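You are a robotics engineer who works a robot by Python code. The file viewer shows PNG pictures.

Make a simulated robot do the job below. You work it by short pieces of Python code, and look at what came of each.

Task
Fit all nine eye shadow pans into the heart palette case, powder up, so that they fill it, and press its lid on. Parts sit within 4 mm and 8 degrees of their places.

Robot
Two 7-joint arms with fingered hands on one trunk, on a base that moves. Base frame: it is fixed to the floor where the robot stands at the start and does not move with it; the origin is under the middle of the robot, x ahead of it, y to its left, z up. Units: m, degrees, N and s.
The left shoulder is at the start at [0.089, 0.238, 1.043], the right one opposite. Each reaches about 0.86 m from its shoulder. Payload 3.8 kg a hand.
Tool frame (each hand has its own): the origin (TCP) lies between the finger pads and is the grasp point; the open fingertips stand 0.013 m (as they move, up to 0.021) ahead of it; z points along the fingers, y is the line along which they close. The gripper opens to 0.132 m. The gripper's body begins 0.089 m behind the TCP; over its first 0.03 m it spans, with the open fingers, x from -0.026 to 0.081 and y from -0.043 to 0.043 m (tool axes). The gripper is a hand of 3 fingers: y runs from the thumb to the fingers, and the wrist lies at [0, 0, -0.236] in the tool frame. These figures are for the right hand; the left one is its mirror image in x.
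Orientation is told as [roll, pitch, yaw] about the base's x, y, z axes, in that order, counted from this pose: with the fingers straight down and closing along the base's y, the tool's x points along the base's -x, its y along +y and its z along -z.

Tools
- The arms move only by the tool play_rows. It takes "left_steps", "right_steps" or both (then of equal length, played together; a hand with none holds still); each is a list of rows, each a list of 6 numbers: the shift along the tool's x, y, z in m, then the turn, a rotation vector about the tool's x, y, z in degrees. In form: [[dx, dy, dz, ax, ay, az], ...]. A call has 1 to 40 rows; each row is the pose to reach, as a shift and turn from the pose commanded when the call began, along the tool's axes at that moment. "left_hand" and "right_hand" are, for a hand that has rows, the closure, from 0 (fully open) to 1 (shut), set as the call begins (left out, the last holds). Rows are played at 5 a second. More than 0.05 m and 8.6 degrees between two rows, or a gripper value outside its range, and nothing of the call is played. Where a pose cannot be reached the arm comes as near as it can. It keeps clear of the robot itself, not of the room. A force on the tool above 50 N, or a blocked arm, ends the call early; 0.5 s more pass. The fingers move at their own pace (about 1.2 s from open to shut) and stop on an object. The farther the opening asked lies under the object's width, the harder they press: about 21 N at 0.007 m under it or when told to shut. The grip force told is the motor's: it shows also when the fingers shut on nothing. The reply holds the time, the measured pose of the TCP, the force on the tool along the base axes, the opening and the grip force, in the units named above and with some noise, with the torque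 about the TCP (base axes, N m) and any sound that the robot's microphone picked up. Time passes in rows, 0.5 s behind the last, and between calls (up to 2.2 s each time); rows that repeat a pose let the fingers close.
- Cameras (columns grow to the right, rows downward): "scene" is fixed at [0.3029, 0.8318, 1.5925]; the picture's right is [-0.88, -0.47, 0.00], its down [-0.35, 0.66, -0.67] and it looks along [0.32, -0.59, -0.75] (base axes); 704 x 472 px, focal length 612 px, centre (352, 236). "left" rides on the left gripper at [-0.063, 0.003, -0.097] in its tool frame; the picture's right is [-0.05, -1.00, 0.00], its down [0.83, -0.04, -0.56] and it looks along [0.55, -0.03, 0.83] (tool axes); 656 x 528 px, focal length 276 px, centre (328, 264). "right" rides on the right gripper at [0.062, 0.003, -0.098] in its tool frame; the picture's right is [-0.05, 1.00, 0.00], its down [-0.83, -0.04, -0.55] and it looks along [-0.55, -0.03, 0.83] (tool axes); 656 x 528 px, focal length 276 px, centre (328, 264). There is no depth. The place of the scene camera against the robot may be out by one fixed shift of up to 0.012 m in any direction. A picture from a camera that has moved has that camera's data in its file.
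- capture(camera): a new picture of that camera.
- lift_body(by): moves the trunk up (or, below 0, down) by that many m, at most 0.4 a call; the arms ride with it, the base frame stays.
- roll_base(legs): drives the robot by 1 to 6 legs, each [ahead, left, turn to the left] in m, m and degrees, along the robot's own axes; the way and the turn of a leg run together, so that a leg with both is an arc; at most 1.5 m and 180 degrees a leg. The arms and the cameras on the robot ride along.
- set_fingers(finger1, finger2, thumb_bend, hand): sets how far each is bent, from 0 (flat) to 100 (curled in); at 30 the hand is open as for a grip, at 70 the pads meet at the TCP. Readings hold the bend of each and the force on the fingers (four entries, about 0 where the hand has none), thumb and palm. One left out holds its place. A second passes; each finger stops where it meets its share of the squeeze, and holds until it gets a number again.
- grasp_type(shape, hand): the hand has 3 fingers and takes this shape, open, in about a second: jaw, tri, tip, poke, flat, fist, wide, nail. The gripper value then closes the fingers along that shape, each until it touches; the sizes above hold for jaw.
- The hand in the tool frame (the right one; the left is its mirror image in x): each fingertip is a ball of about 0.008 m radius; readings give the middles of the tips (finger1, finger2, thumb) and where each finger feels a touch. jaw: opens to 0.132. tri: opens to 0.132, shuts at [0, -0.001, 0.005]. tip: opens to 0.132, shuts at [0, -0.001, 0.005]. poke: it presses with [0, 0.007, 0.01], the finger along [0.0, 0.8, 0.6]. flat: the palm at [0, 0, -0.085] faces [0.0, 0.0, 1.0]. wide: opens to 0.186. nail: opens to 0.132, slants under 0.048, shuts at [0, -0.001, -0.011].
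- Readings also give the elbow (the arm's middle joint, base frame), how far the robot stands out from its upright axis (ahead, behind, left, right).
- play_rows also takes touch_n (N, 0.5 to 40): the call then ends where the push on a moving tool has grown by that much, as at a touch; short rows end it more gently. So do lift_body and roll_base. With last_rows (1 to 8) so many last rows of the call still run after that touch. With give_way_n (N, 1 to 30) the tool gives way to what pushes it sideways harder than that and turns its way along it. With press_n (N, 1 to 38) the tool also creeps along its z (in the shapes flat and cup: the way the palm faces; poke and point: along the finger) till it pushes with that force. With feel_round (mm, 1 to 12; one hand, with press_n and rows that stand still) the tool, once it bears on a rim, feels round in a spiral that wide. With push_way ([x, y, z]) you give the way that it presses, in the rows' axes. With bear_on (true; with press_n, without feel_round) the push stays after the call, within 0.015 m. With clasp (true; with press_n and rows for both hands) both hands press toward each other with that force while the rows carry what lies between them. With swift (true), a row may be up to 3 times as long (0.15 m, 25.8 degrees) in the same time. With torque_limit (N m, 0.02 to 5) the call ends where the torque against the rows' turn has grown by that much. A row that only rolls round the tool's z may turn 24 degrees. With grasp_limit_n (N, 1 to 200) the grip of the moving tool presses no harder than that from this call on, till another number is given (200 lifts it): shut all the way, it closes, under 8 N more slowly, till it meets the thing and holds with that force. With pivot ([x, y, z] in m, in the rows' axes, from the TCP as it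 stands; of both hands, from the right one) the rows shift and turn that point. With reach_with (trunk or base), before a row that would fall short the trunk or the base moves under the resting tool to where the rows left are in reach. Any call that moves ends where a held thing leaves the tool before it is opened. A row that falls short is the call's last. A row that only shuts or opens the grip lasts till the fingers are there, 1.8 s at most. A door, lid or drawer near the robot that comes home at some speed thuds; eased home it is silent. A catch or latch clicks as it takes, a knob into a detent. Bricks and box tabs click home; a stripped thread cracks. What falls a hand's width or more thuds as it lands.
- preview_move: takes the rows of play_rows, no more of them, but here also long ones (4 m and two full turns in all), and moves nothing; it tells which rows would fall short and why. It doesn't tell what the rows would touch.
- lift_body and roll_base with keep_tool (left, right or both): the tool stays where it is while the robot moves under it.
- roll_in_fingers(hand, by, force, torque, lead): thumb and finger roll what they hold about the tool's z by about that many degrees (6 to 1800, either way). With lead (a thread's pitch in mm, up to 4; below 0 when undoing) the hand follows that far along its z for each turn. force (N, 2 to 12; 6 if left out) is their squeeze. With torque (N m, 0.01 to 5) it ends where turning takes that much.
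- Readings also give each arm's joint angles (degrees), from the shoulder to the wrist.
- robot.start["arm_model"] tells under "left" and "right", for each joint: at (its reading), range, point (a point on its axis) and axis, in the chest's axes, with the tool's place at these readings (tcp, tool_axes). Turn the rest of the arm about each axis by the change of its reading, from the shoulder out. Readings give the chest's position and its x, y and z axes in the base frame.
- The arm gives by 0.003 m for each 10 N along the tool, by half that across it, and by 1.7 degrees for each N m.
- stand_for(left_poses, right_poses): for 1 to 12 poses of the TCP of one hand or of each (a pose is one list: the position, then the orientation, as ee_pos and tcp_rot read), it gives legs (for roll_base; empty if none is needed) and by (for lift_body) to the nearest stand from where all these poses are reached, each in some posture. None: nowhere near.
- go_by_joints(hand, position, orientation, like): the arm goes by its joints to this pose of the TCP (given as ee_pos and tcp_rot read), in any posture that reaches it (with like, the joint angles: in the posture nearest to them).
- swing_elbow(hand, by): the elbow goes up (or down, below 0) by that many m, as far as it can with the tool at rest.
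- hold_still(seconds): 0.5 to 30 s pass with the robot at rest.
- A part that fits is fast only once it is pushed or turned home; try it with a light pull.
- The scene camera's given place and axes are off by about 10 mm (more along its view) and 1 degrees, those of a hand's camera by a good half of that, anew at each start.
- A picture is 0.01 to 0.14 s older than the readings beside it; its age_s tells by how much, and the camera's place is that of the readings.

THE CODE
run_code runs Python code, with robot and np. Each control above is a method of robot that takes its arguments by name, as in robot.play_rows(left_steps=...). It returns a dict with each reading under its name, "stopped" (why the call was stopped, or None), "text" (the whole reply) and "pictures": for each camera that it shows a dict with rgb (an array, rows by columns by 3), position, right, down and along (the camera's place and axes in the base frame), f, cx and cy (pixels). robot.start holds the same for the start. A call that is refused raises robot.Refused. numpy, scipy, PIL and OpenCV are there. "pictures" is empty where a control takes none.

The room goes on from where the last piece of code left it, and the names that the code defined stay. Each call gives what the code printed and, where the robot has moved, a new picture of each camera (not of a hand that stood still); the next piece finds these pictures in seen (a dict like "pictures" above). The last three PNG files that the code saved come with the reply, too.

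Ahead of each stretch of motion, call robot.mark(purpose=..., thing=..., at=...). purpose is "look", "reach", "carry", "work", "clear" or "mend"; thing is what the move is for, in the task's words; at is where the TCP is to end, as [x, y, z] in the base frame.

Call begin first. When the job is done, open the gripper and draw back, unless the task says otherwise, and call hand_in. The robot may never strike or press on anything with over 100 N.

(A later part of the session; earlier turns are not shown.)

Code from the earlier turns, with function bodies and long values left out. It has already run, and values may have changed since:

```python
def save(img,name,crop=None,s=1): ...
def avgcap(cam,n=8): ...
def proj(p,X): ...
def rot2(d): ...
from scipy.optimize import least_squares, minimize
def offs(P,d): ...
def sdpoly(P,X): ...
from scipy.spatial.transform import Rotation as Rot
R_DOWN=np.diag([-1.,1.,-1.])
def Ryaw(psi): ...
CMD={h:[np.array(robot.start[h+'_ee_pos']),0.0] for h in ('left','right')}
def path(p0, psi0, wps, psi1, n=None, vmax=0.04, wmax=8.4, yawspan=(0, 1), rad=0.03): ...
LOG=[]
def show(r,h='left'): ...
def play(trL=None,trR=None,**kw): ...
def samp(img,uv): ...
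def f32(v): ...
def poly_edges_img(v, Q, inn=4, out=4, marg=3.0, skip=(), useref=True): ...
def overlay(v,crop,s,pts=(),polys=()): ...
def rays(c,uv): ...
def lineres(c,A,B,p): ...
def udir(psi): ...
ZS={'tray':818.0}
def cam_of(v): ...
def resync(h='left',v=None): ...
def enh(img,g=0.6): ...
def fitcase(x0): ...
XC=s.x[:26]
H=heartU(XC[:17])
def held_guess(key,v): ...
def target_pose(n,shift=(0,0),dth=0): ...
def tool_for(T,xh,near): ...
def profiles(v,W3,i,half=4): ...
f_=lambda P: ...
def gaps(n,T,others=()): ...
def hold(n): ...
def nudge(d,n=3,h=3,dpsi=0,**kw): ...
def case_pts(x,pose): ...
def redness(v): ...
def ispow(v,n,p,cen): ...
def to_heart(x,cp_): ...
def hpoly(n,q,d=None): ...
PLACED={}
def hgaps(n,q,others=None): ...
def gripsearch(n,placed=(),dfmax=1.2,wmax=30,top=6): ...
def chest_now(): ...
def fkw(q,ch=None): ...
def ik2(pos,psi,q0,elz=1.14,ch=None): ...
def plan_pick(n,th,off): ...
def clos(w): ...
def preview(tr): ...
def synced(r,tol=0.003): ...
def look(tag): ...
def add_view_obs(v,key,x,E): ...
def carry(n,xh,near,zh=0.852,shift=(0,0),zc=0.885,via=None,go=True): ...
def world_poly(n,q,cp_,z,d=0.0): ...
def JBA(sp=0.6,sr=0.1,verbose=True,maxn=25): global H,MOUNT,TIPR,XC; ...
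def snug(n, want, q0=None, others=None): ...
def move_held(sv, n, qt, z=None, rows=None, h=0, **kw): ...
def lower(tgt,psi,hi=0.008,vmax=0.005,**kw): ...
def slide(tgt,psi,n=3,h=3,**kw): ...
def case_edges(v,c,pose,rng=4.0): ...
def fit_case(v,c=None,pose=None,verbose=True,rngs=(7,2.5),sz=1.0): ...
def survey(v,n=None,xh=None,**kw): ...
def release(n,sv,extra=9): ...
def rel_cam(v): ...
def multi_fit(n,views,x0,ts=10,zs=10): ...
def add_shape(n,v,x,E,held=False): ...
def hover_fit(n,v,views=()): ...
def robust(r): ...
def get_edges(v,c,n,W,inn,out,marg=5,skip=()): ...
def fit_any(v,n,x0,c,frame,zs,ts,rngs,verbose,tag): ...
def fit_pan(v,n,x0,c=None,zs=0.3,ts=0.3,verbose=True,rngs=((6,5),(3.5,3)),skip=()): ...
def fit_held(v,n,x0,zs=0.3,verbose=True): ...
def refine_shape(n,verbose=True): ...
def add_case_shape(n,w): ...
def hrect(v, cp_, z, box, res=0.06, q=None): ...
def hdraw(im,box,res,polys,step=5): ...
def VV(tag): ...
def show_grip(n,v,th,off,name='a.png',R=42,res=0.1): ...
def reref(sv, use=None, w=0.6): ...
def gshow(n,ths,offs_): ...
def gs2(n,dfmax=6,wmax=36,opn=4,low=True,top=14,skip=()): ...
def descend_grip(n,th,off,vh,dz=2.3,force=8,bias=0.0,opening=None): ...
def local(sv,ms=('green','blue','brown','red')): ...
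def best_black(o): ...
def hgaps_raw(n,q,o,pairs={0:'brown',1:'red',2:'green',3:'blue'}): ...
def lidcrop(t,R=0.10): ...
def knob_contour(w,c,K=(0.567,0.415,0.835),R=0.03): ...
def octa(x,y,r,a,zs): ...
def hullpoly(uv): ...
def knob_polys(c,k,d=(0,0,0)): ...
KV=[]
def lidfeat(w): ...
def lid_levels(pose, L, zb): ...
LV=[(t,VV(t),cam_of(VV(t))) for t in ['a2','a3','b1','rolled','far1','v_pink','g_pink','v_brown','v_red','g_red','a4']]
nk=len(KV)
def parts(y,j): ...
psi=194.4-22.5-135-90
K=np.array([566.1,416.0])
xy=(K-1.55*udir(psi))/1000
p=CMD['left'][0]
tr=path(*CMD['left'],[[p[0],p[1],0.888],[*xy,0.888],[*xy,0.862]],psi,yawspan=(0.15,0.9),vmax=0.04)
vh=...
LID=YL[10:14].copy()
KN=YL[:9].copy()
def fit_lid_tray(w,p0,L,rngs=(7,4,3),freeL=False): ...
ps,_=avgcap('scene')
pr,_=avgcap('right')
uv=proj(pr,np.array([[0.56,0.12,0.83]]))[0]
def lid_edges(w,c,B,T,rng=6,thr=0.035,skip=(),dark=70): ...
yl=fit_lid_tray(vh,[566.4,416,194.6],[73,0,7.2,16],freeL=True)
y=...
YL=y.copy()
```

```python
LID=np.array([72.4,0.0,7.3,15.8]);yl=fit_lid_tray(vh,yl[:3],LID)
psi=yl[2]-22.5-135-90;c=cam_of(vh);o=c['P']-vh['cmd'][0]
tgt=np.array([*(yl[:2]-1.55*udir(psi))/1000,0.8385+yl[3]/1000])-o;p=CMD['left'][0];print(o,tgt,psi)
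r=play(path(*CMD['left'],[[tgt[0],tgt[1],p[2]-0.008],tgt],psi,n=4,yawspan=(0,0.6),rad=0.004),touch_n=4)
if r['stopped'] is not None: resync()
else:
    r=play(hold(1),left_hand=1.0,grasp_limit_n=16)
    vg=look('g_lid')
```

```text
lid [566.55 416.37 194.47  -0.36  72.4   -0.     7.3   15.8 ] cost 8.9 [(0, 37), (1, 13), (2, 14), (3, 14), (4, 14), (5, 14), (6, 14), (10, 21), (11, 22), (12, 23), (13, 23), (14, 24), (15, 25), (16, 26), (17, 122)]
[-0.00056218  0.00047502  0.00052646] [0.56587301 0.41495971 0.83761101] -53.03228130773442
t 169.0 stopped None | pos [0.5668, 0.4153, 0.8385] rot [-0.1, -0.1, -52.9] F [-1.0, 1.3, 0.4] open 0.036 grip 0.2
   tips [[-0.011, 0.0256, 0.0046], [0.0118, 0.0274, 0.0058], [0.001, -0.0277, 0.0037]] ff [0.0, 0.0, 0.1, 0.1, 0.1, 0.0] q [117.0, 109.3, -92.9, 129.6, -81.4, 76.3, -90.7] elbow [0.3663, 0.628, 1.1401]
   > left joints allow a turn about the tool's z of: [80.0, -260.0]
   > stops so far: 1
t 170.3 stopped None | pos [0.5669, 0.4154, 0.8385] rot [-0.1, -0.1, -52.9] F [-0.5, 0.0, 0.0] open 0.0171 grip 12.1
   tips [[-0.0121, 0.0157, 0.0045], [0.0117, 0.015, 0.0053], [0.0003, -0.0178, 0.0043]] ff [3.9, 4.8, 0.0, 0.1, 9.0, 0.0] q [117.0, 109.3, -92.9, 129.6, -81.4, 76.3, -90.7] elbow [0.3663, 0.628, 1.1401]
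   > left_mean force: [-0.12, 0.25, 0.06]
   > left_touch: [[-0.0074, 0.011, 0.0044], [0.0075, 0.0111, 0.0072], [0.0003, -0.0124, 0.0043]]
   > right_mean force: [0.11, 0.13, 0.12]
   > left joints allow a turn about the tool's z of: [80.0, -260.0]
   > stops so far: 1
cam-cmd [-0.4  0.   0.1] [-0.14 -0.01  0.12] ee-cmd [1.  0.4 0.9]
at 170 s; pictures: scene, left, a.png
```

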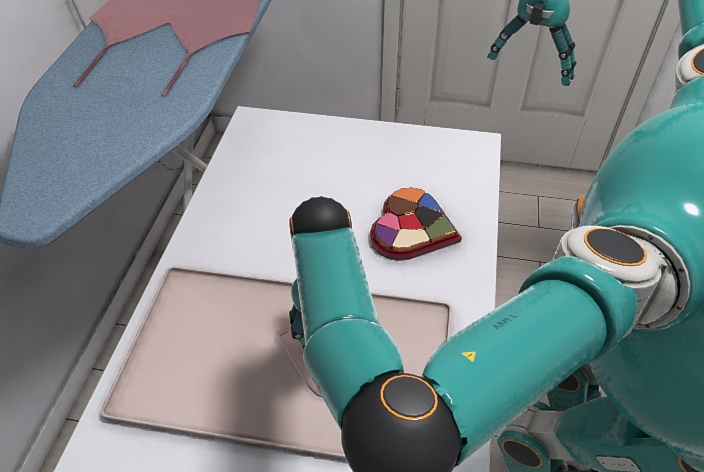

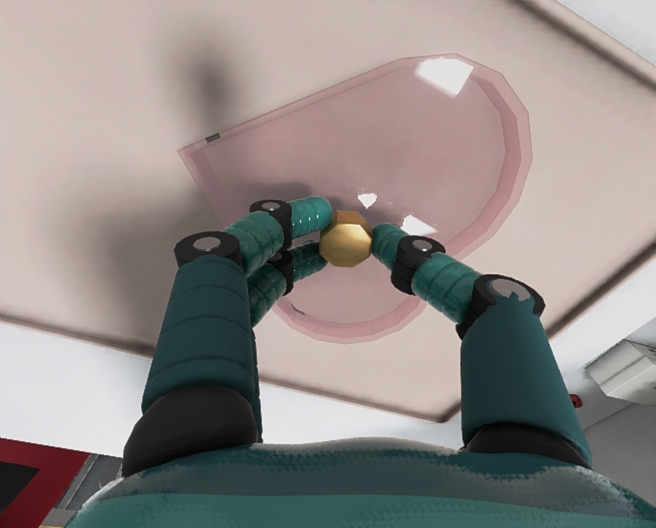

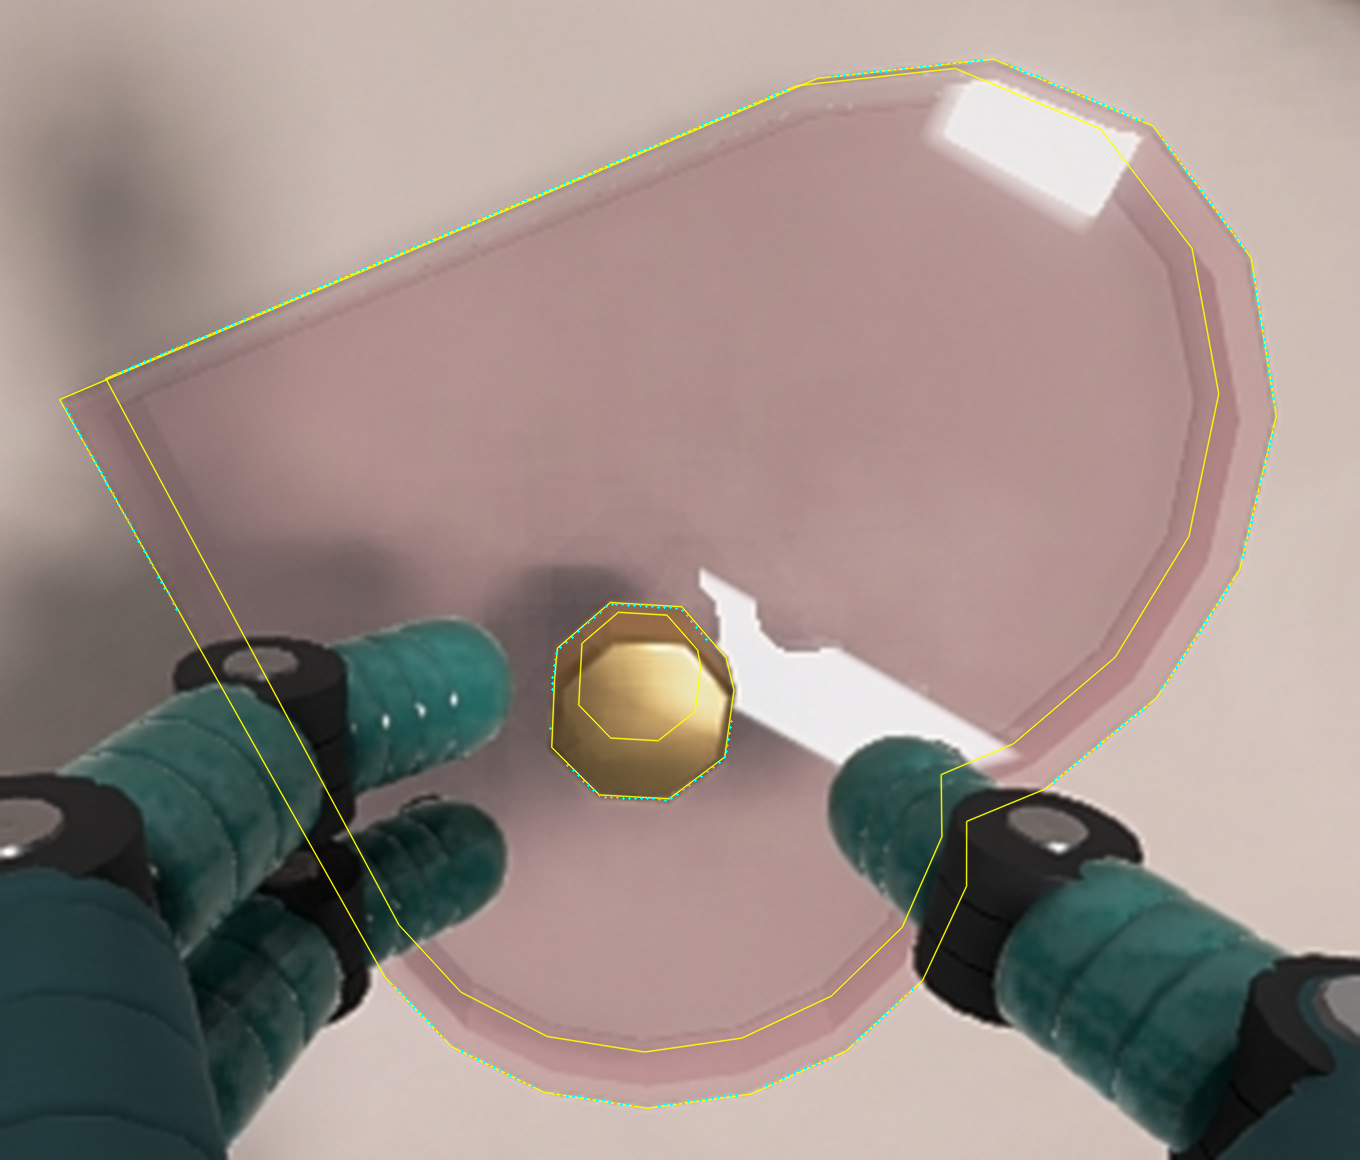

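```python
def lid_held(c,x):
    # x: tx,ty,theta,tz(bottom),tiltx,tilty in the tool's yaw frame (mm); tilt about the knob's middle
    Ry=c['R']@R_DOWN.T;P=(offs(H,LID[2])-LID[:2])@rot2(x[2]).T;Rt=Rot.from_rotvec(np.radians([x[4],x[5],0])).as_matrix()
    f=lambda Q: c['P']+((Q-[0,0,27])@Rt.T+[x[0],x[1],x[3]+27])@Ry.T/1000
    B=f(np.column_stack([P,np.zeros(18)]));T=f(np.column_stack([P,np.full(18,LID[3])]))
    Kh=f(1000*np.vstack([octa(0,0,12.6,x[2]-22.5,[22.3,33.3]),octa(0,0,12.1,x[2]-22.5,[33.8])]))
    return B,T,Kh
def fit_lid_held(w,x0,rngs=(6,4,3),zs=0.5,ts=2.0,show=True,skip=(),dark=70):
    c=cam_of(w);x=np.array(x0,float);x0=x.copy()
    kc=lid_held(c,x)[2].mean(0);kp=knob_contour(w,c,kc,0.016)
    A=hullpoly(proj(c,lid_held(c,x)[2]));kp=kp[np.abs(sdpoly(A,kp))<3]
    for rng in rngs:
        E=lid_edges(w,c,*lid_held(c,x)[:2],rng,skip=skip,dark=dark)
        def rf(y):
            W=lid_held(c,y)
            return np.concatenate([robust(lineres(c,W[l][i],W[l][(i+1)%18],p)/0.4)*np.sqrt(min(1,(10 if i in(0,17) else 4)/len(p))) for l,i,p in E]+[robust(sdpoly(hullpoly(proj(c,W[2])),kp)/0.5)*np.sqrt(8/max(len(kp),1)),(y-x0)/[5,5,5,zs,ts,ts]])
        s=least_squares(rf,x);x=s.x
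    print('lid in hand',x.round(2),'cost',round(s.cost,1),[(i,len(p)) for l,i,p in E])
    W=lid_held(c,x)
    if show: save(overlay(w,(150,20,560,370),3,[e[2] for e in E]+[kp],[proj(c,W[0]),proj(c,W[1]),hullpoly(proj(c,W[2]))]),'a.png')
    return x,E
xl,E=fit_lid_held(vg,[0,1.55,yl[2]-CMD['left'][1],806.1-838.5,0,0],zs=1.0,ts=0.3)
cpm=np.array([481.6,125.6,5.82]);Kt=rot2(cpm[2])@LID[:2]+cpm[:2];psiT=(cpm[2]-xl[2]+180)%360-180;xyT=(Kt-rot2(psiT)@xl[:2])/1000;print(Kt,xyT,psiT)
p=CMD['left'][0]
tr=path(*CMD['left'],[[p[0],p[1],0.895],[*xyT,0.895],[*xyT,0.866]],psiT,yawspan=(0.12,0.92),vmax=0.03,wmax=7.5);print(len(tr));preview(tr)
```

```text
lid in hand [  0.23   0.43 246.99 -31.38  -0.01   0.05] cost 6.0 [(0, 42), (1, 14), (2, 15), (3, 16), (4, 16), (5, 16), (6, 16), (7, 5), (10, 24), (11, 26), (12, 27), (13, 27), (14, 28), (15, 31), (16, 32), (17, 133)]
[553.626805   132.94161846] [0.55411446 0.13294333] 118.82926907541304
33
33 rows: every row is in reach
at 170 s; pictures: scene, a.png
```

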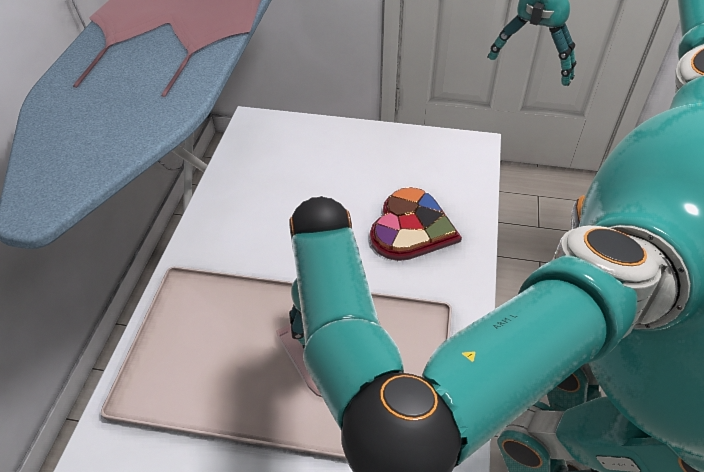

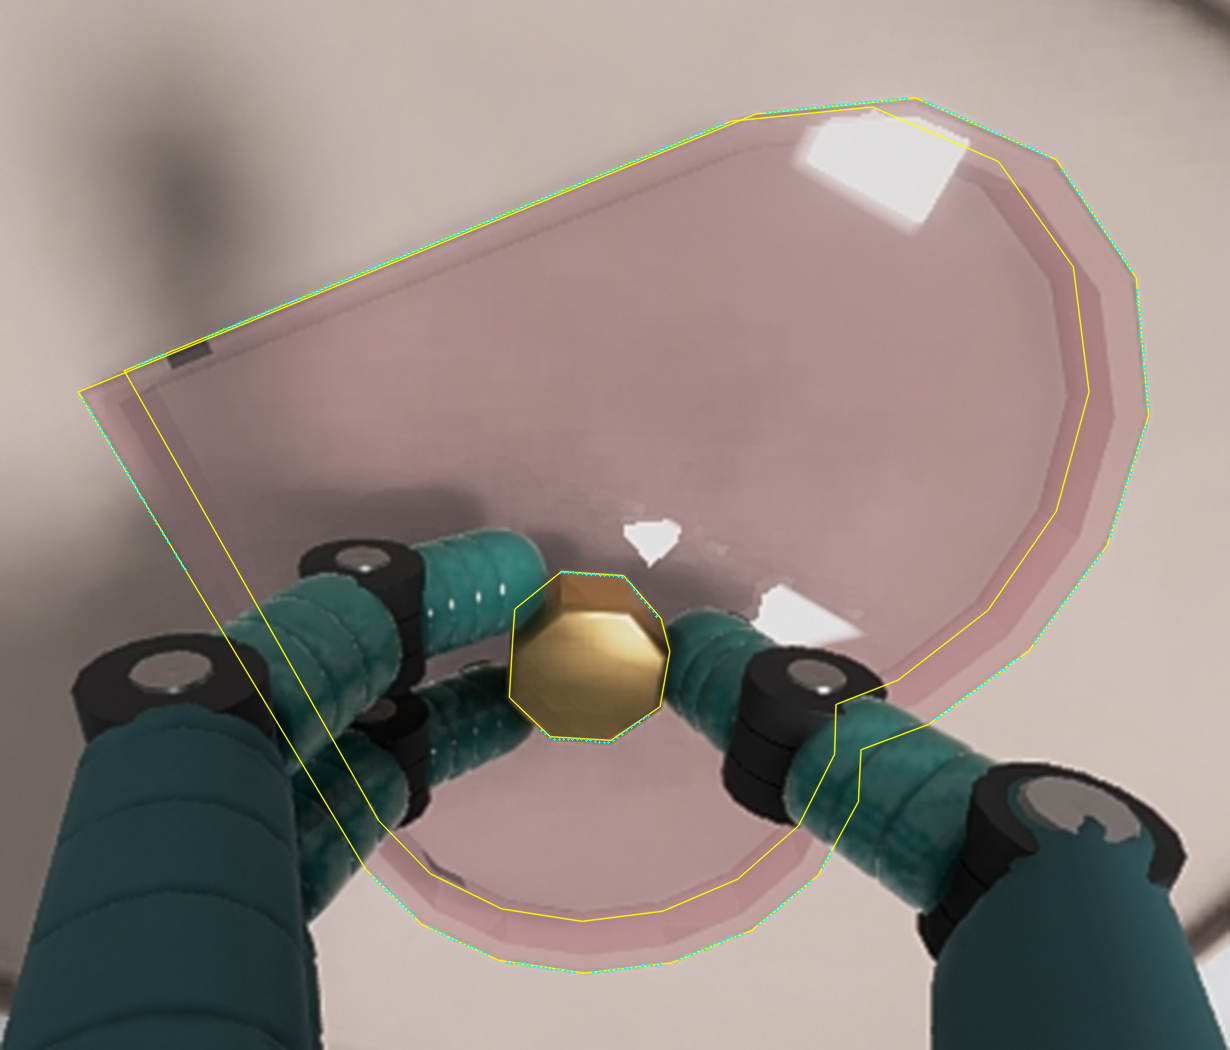

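```python
tr=path(*CMD['left'],[[p[0],p[1],0.895],[*xyT,0.895],[*xyT,0.868]],psiT,yawspan=(0.12,0.92),vmax=0.03,wmax=7.5)
robot.mark(purpose='carry',thing='lid',at=[*map(float,xyT),0.847])
r=play(tr+[tr[-1]]);synced(r)
v=look('h_lid');xl2,E=fit_lid_held(v,xl)
```

```text
t 177.5 stopped None | pos [0.5531, 0.133, 0.8681] rot [-0.2, 0.0, 118.7] F [-0.1, 1.0, -0.7] open 0.0158 grip 16.2
   tips [[-0.0121, 0.0157, 0.0045], [0.0126, 0.0149, 0.0059], [-0.0004, -0.017, 0.0038]] ff [7.0, 7.9, 0.1, 0.0, 14.4, 0.0] q [138.9, 58.7, -99.1, 121.0, -73.0, 71.4, 122.2] elbow [0.5402, 0.4187, 1.1911]
   > left_touch: [[-0.0078, 0.0113, 0.005], [0.0078, 0.0115, 0.0057], [0.0, -0.0111, 0.0044]]
   > left joints allow a turn about the tool's z of: [300.0, -50.0]
   > stops so far: 1
cam-cmd [ 1.3 -0.9  1. ] [-0.18  0.13 -0.2 ] ee-cmd [-1.   0.1  0.1]
lid in hand [  0.28   0.84 246.8  -31.5   -0.74  -1.64] cost 29.6 [(0, 61), (1, 14), (2, 15), (3, 16), (4, 16), (5, 16), (6, 15), (7, 4), (10, 23), (11, 26), (12, 27), (13, 28), (14, 29), (15, 31), (16, 23), (17, 144)]
at 178 s; pictures: scene, left, a.png
```

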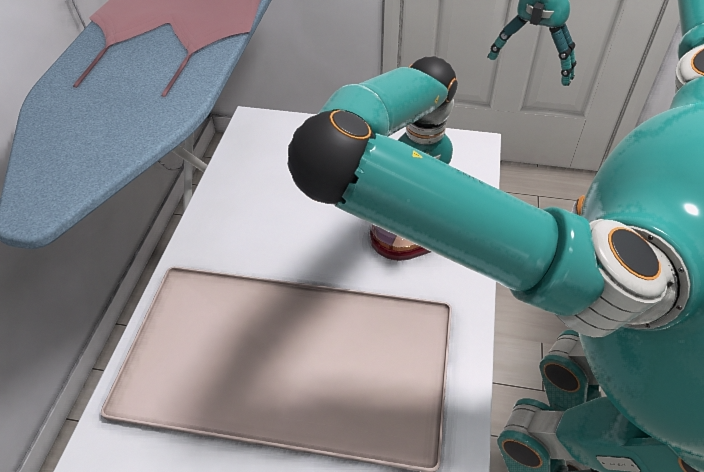

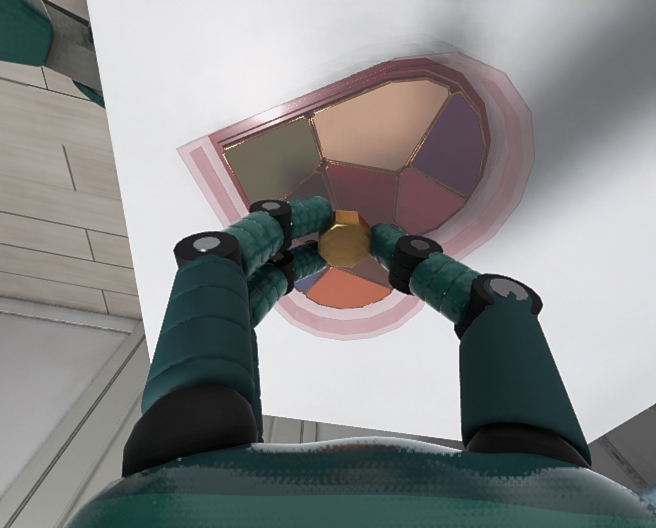

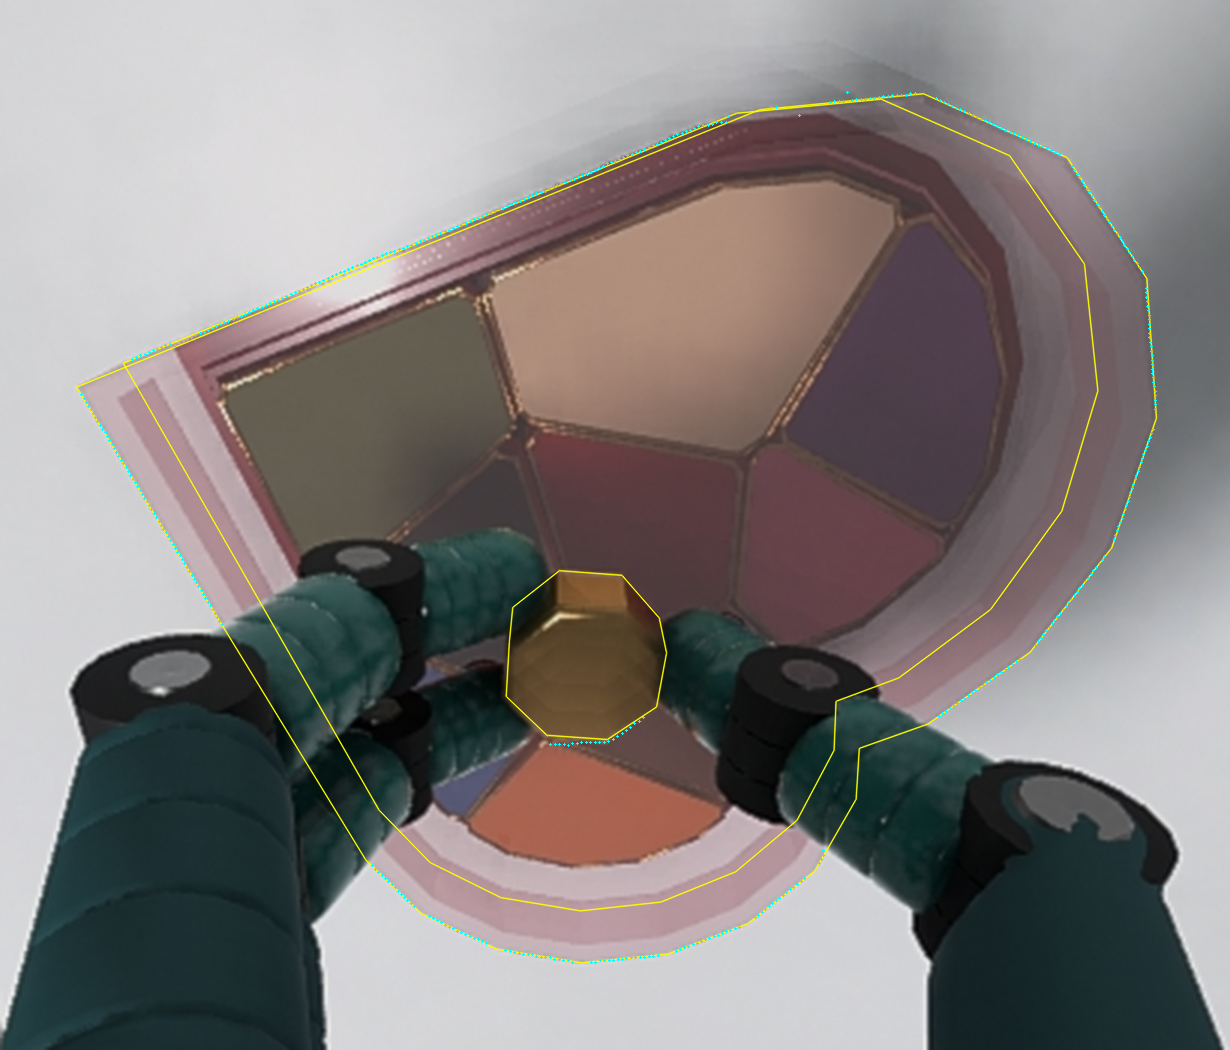

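```python
xl2,E=fit_lid_held(v,xl2,skip=(17,16),rngs=(3,2.5),ts=5)
cp_,Ec=fit_case(v,pose=cpm,rngs=(3,2.5));c=cam_of(v)
w=dict(v);w['rgb']=enh(v['rgb'],0.75)
save(overlay(w,(170,40,510,330),4,[e[2] for e in Ec],[proj(c,world_poly(m,q,cp_,ZS['case'])) for m,q in PLACED.items()]),'b.png')
```

```text
lid in hand [  0.15   0.42 246.77 -31.49  -0.37  -1.69] cost 16.7 [(0, 60), (1, 14), (2, 15), (3, 16), (4, 16), (5, 16), (6, 15), (7, 3), (10, 24), (11, 26), (12, 27), (13, 27), (14, 29), (15, 31)]
h_lid case [481.57 125.89   5.65  -0.8 ] cost 38.5 edges [0, 2, 5, 6, 13, 14, 15, 16, 17]
at 178 s; pictures: a.png, b.png
```

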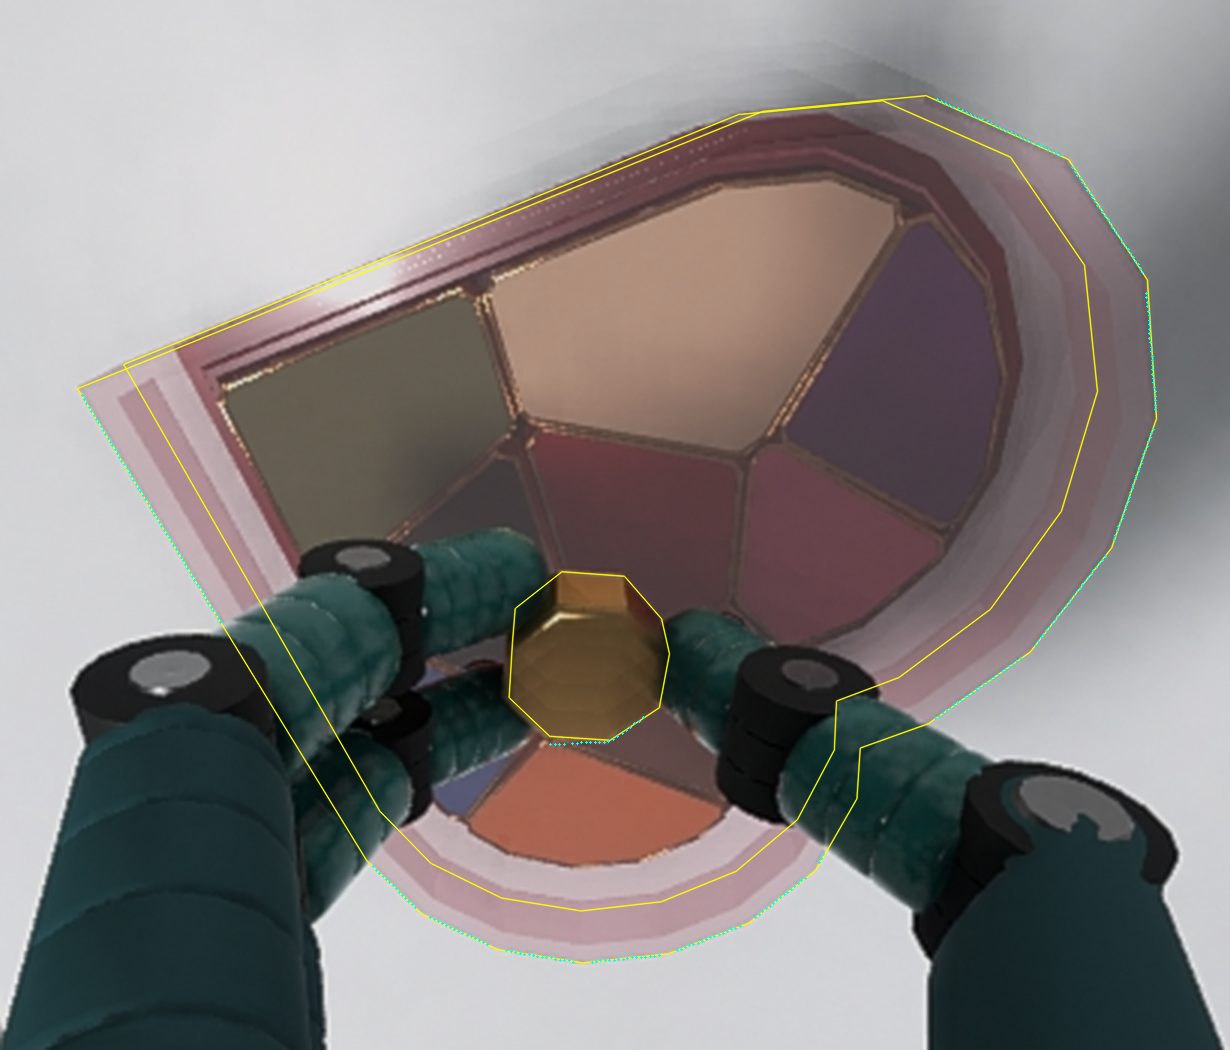

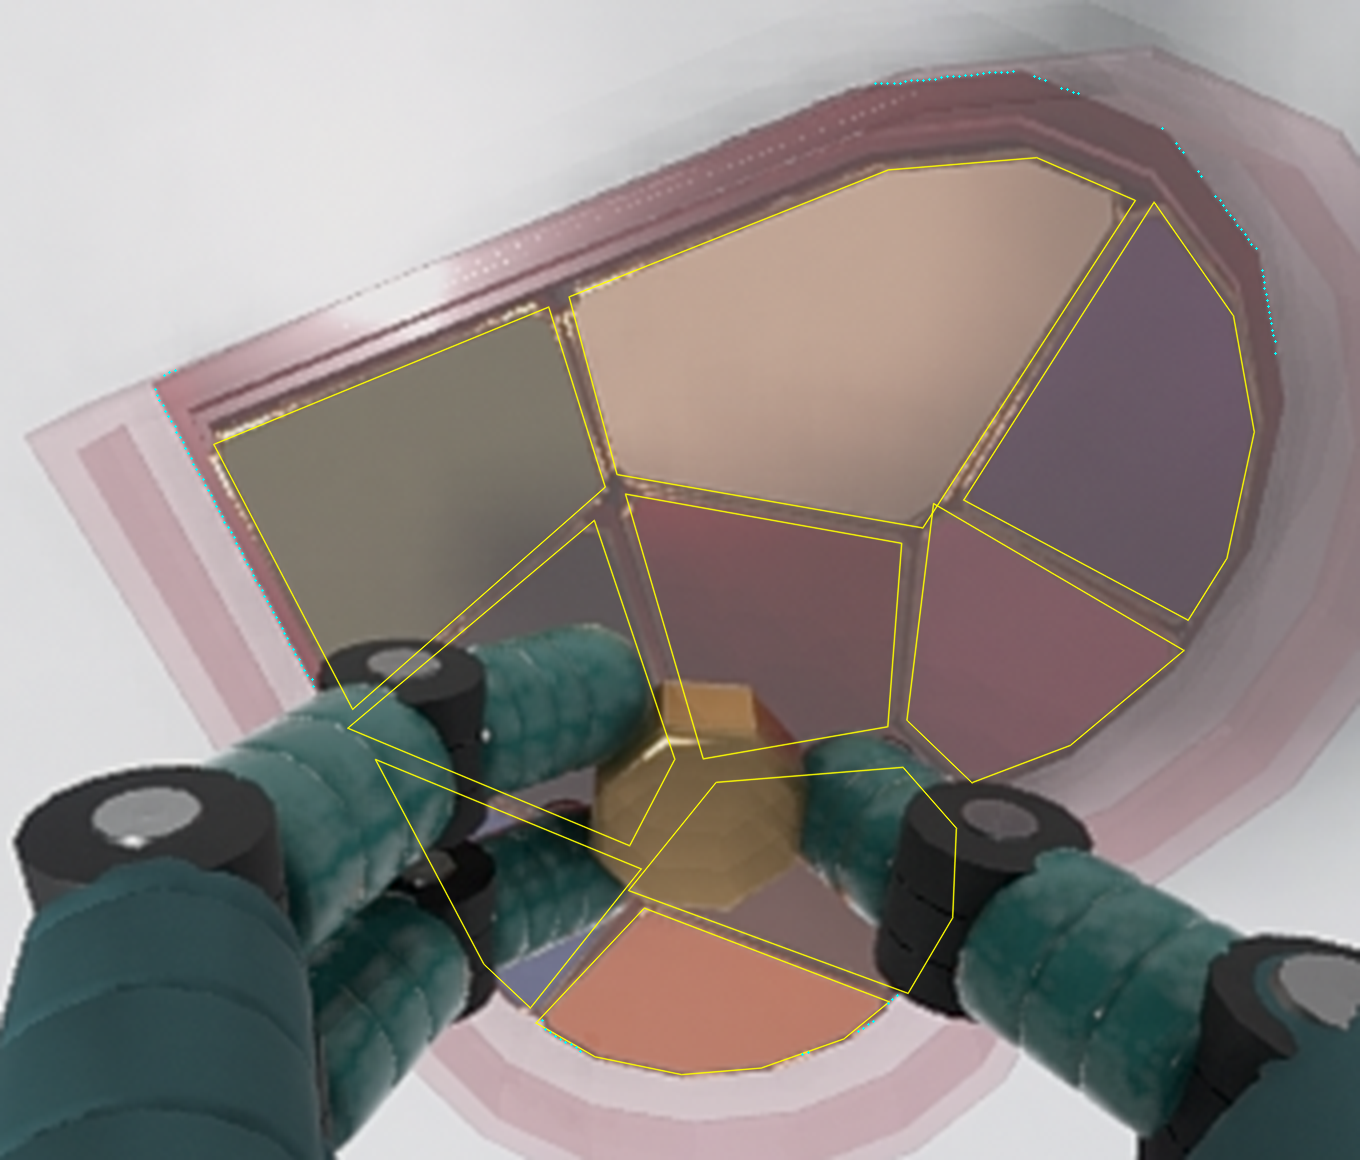

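```python
def case_through(w,cp0,ms=('green','cream','purple','pink','red','orange'),ces=(0,13,14,15,16),show='b.png',rngs=(3,2)):
    w['dp']=np.zeros(6);c=cam_of(w);y=np.array([*cp0,0.0]);y0=y.copy()
    T=[c['P']+c['R']@np.array(t)-c['position'] for t in w['r']['left_fingertips']]
    I=f32(w)
    def clean(p):
        ok=np.min([np.linalg.norm(np.cross(rays(c,p),t),axis=1) for t in T+[c['P']-c['position']+[0,0,-0.003]]],0)>0.014
        for d in ([5,0],[-5,0],[0,5],[0,-5],[0,0]):
            col=samp(I,p+d);ok&=(col[:,0]>col[:,1]*1.02)&(col.sum(1)>170)
        return p[ok]
    def up(dz): c2=dict(c);c2['position']=c['position']+[0,0,dz/1000];return c2
    for rg in rngs:
        c2=up(y[3]);Ec=[(l,i,clean(p)) for l,i,p in case_edges(w,c2,y,rg) if i in ces];Ec=[e for e in Ec if len(e[2])>2]
        Ep=[(m,i,clean(p)) for m in ms for i,p in poly_edges_img(w,proj(c2,world_poly(m,PLACED[m],y[:3],ZS['case'])),rg+1,rg,5,useref=None)];Ep=[e for e in Ep if len(e[2])>4]
        def rf(y):
            L=case_pts(XC,y);c2=up(y[3]);W={m:world_poly(m,PLACED[m],y[:3],ZS['case']) for m in ms}
            return np.concatenate([robust(lineres(c2,L[l][i],L[l][(i+1)%18],q)/0.4)*np.sqrt(min(1,(10 if i in(0,17) else 4)/len(q))) for l,i,q in Ec]+[robust(lineres(c2,W[m][i],W[m][(i+1)%len(W[m])],q)/0.7)*np.sqrt(min(1,3/len(q))) for m,i,q in Ep]+[(y-y0)/[10,10,10,0.7]])
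        s=least_squares(rf,y);y=s.x
    w['dp']=np.array([0,0,y[3],0,0,0.]);c=cam_of(w);print('case',y.round(2),'cost',round(s.cost,1),[i for l,i,q in Ec],len(Ep))
    if show:
        u=dict(w);u['rgb']=enh(w['rgb'],0.75)
        save(overlay(u,(160,30,550,360),3,[e[2] for e in Ec+Ep],[proj(c,world_poly(m,q,y[:3],ZS['case'])) for m,q in PLACED.items()]),show)
    return y[:3]
def lid_world(c,x):
    Ry=c['R']@R_DOWN.T;Rt=Rot.from_rotvec(np.radians([x[4],x[5],0])).as_matrix();Rl=Ry@Rt@Rot.from_euler('z',x[2],degrees=True).as_matrix()
    o=c['P']*1000+Ry@(Rt@[0,0,-27]+[x[0],x[1],x[3]+27]);return o,Rl
def lid_report(w,x,cp_):
    o,Rl=lid_world(cam_of(w),x);d=rot2(-cp_[2])@(o[:2]-cp_[:2])-LID[:2];e=Rot.from_matrix(Rl).as_euler('xyz',degrees=True)
    print('lid bottom middle off by (heart frame)',d.round(2),'z %.1f'%o[2],'tilt',e[:2].round(2),'turn %.2f'%(e[2]-cp_[2]))
cp_=case_through(v,[481.6,125.9,5.7]);xl2,E=fit_lid_held(v,xl2,skip=(17,16),rngs=(3,2.5),ts=5);lid_report(v,xl2,cp_)
xl3,E=fit_lid_held(v,xl2,rngs=(2,1.5),ts=5,show=False);lid_report(v,xl3,cp_)
pr,_=avgcap('right');uv=proj(pr,np.array([[0.56,0.12,0.84]]))[0]
save(overlay(dict(rgb=enh(pr['rgb'],0.7)),(int(uv[0])-80,int(uv[1])-55,int(uv[0])+80,int(uv[1])+45),7),'c.png')
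```

```text
case [481.76 125.5    5.92  -0.37] cost 20.2 [0, 13, 14, 15] 29
lid in hand [  0.14   0.42 246.77 -31.49  -0.37  -1.69] cost 17.8 [(0, 60), (1, 14), (2, 15), (3, 16), (4, 16), (5, 16), (6, 15), (7, 3), (10, 24), (11, 26), (12, 27), (13, 27), (14, 29), (15, 31)]
lid bottom middle off by (heart frame) [-0.1   0.52] z 836.4 tilt [1.71 0.13] turn -0.48
lid in hand [  0.28   0.84 246.8  -31.5   -0.74  -1.65] cost 26.7 [(0, 61), (1, 14), (2, 15), (3, 16), (4, 16), (5, 16), (6, 15), (7, 4), (10, 24), (11, 26), (12, 27), (13, 28), (14, 29), (15, 31), (16, 33), (17, 143)]
lid bottom middle off by (heart frame) [-0.37  0.53] z 836.4 tilt [ 1.82 -0.23] turn -0.45
at 178 s; pictures: b.png, a.png, c.png
```

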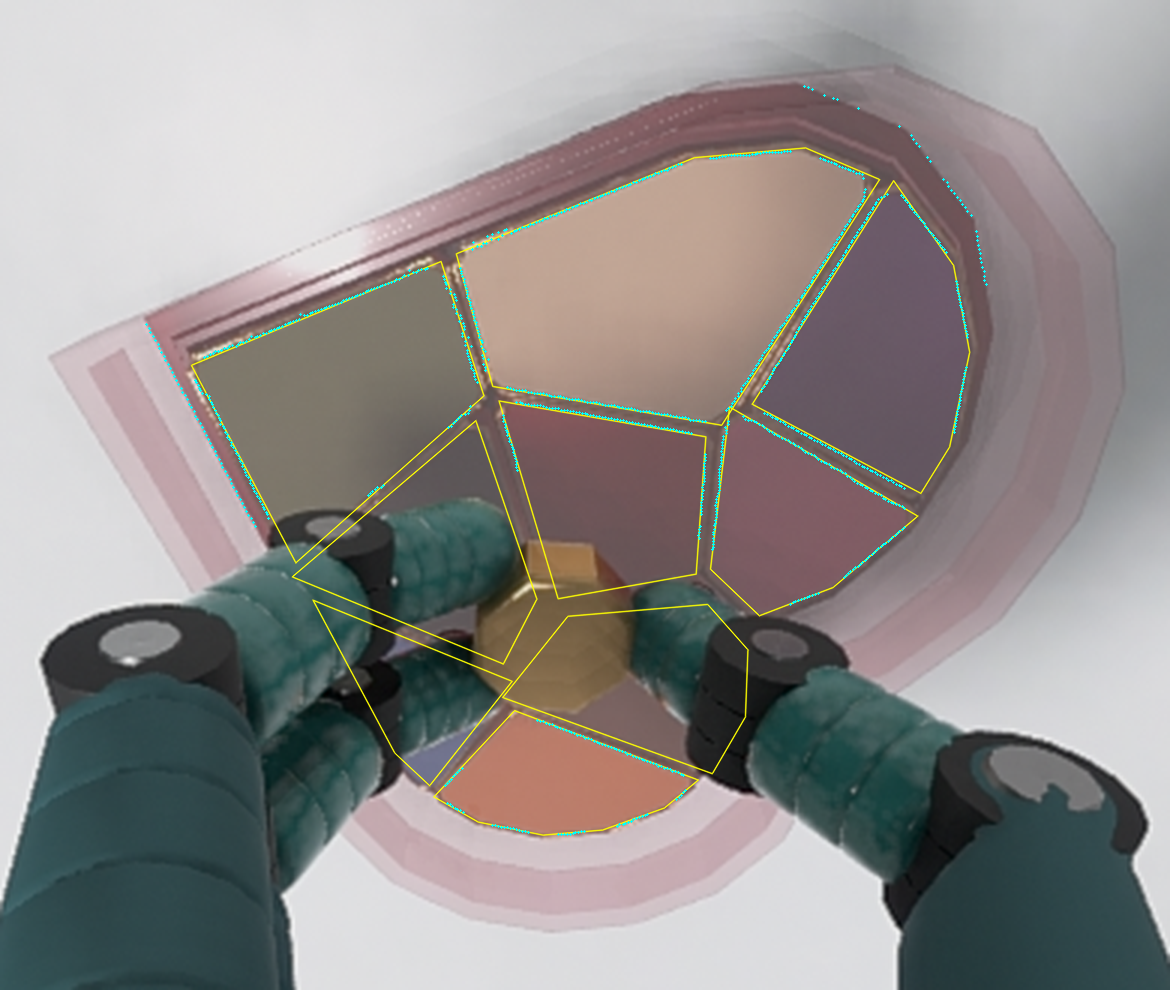

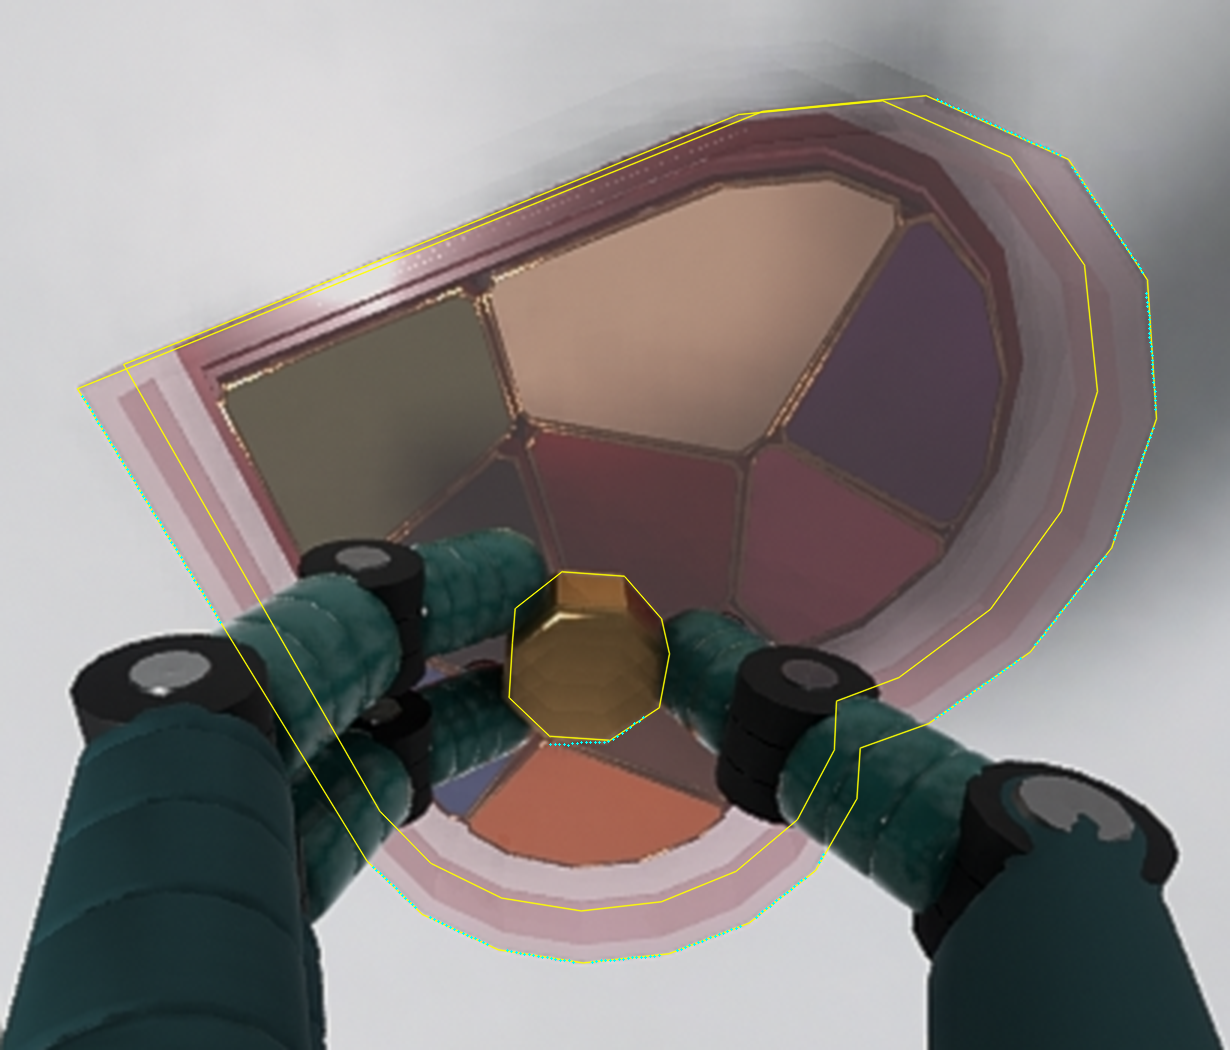

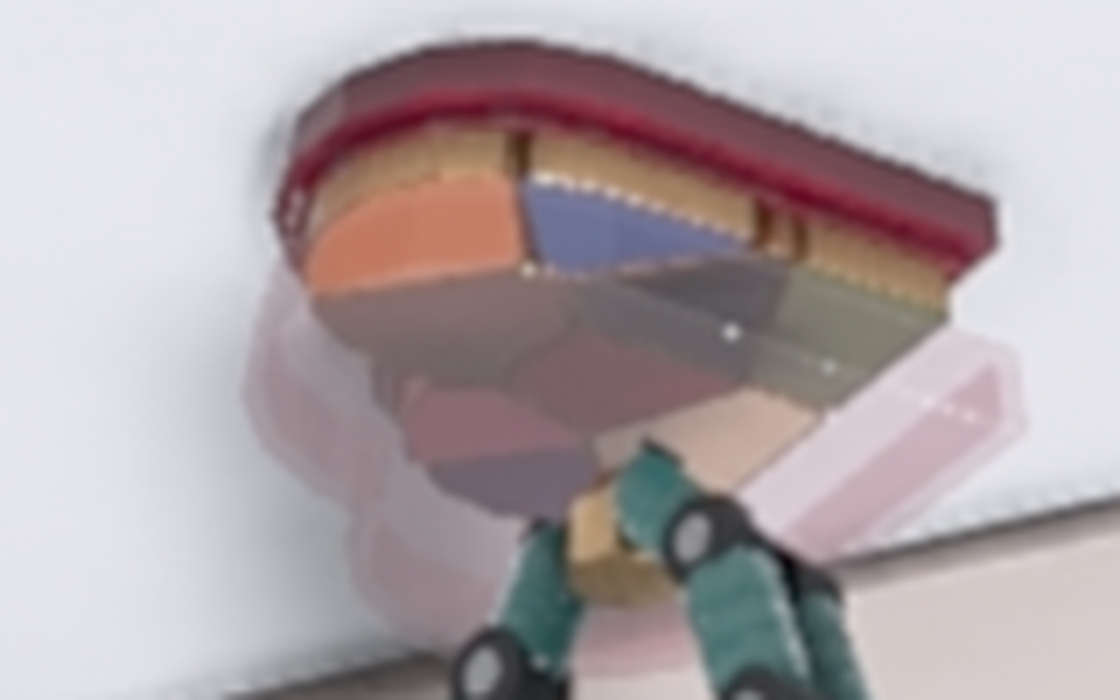

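```python
CR={'R':Ryaw(CMD['left'][1])}
def playR(tr,**kw):
    p0,R0=CMD['left'][0],CR['R']
    rows=[[*map(float,R0.T@(p-p0)),*map(float,np.degrees(Rot.from_matrix(R0.T@R).as_rotvec()))] for p,R in tr]
    r=robot.play_rows(left_steps=rows,**kw);CMD['left'][0]=tr[-1][0].copy();CR['R']=tr[-1][1].copy();LOG.append(r);show(r);return r
def lid_goal(w,x,cp_,zb,off=(0,0)):
    c=cam_of(w);o,Rl=lid_world(c,x);dR=Rot.from_euler('z',cp_[2],degrees=True).as_matrix()@Rl.T
    ot=np.array([*(rot2(cp_[2])@(LID[:2]+off)+cp_[:2]),zb]);Pn=ot+dR@(c['P']*1000-o)
    return CMD['left'][0]+(Pn/1000-c['P']),dR@CR['R']
def interpR(p1,R1,ts,tr_=None):
    p0,R0=CMD['left'][0],CR['R'];rv=Rot.from_matrix(R1@R0.T).as_rotvec();out=[]
    for t in ts:
        u=min(1,t/0.45);p=p0+(p1-p0)*np.array([u,u,t]);out.append((p,Rot.from_rotvec(rv*u).as_matrix()@R0))
    return out
xl4=0.35*xl2+0.65*xl3
p1,R1=lid_goal(v,xl4,cp_,821.8);print(((p1-CMD['left'][0])*1000).round(2),np.degrees(Rot.from_matrix(R1@CR['R'].T).as_rotvec()).round(2))
r=playR(interpR(p1,R1,[0.2,0.45,0.75,1,1,1]),touch_n=3)
v=look('l_lid');cp_=case_through(v,cp_);xl2,E=fit_lid_held(v,xl4,rngs=(2,1.5),ts=2);lid_report(v,xl2,cp_);lid_report(v,xl4,cp_)
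```

```text
[  0.29   0.49 -14.59] [-1.79 -0.07  0.46]
t 178.9 stopped None | pos [0.5541, 0.1334, 0.8533] rot [0.7, 1.7, 119.1] F [0.1, 0.0, -0.4] open 0.0159 grip 15.8
   tips [[-0.0116, 0.0147, 0.0043], [0.0126, 0.0149, 0.0059], [-0.0004, -0.017, 0.0038]] ff [7.1, 8.0, 0.0, 0.1, 14.5, 0.1] q [136.9, 59.7, -99.7, 122.2, -75.7, 68.5, 123.2] elbow [0.5427, 0.4215, 1.1823]
   > left_mean force: [-0.01, 0.37, -1.4]
   > left_touch: [[-0.0074, 0.011, 0.0051], [0.0078, 0.0114, 0.006], [0.0001, -0.0117, 0.0031]]
   > right_mean force: [0.44, -0.28, 0.1]
   > left joints allow a turn about the tool's z of: [290.0, -50.0]
   > stops so far: 1
cam-cmd [-0.4 -0.8  0.4] [0.69 1.75 0.26] ee-cmd [-0.3 -0.  -0.1]
case [481.51 125.82   5.75  -0.02] cost 23.5 [0] 27
lid in hand [  0.28   0.89 246.8  -31.51  -0.78  -1.65] cost 28.1 [(0, 61), (1, 14), (2, 15), (3, 16), (4, 16), (5, 16), (6, 15), (7, 4), (10, 24), (11, 26), (12, 27), (13, 28), (14, 29), (15, 31), (16, 17), (17, 103)]
lid bottom middle off by (heart frame) [-0.17 -0.16] z 822.0 tilt [-0.03 -0.11] turn 0.13
lid bottom middle off by (heart frame) [-0.04 -0.15] z 822.0 tilt [-0.09  0.05] turn 0.13
at 179 s; pictures: scene, left, b.png, a.png
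```

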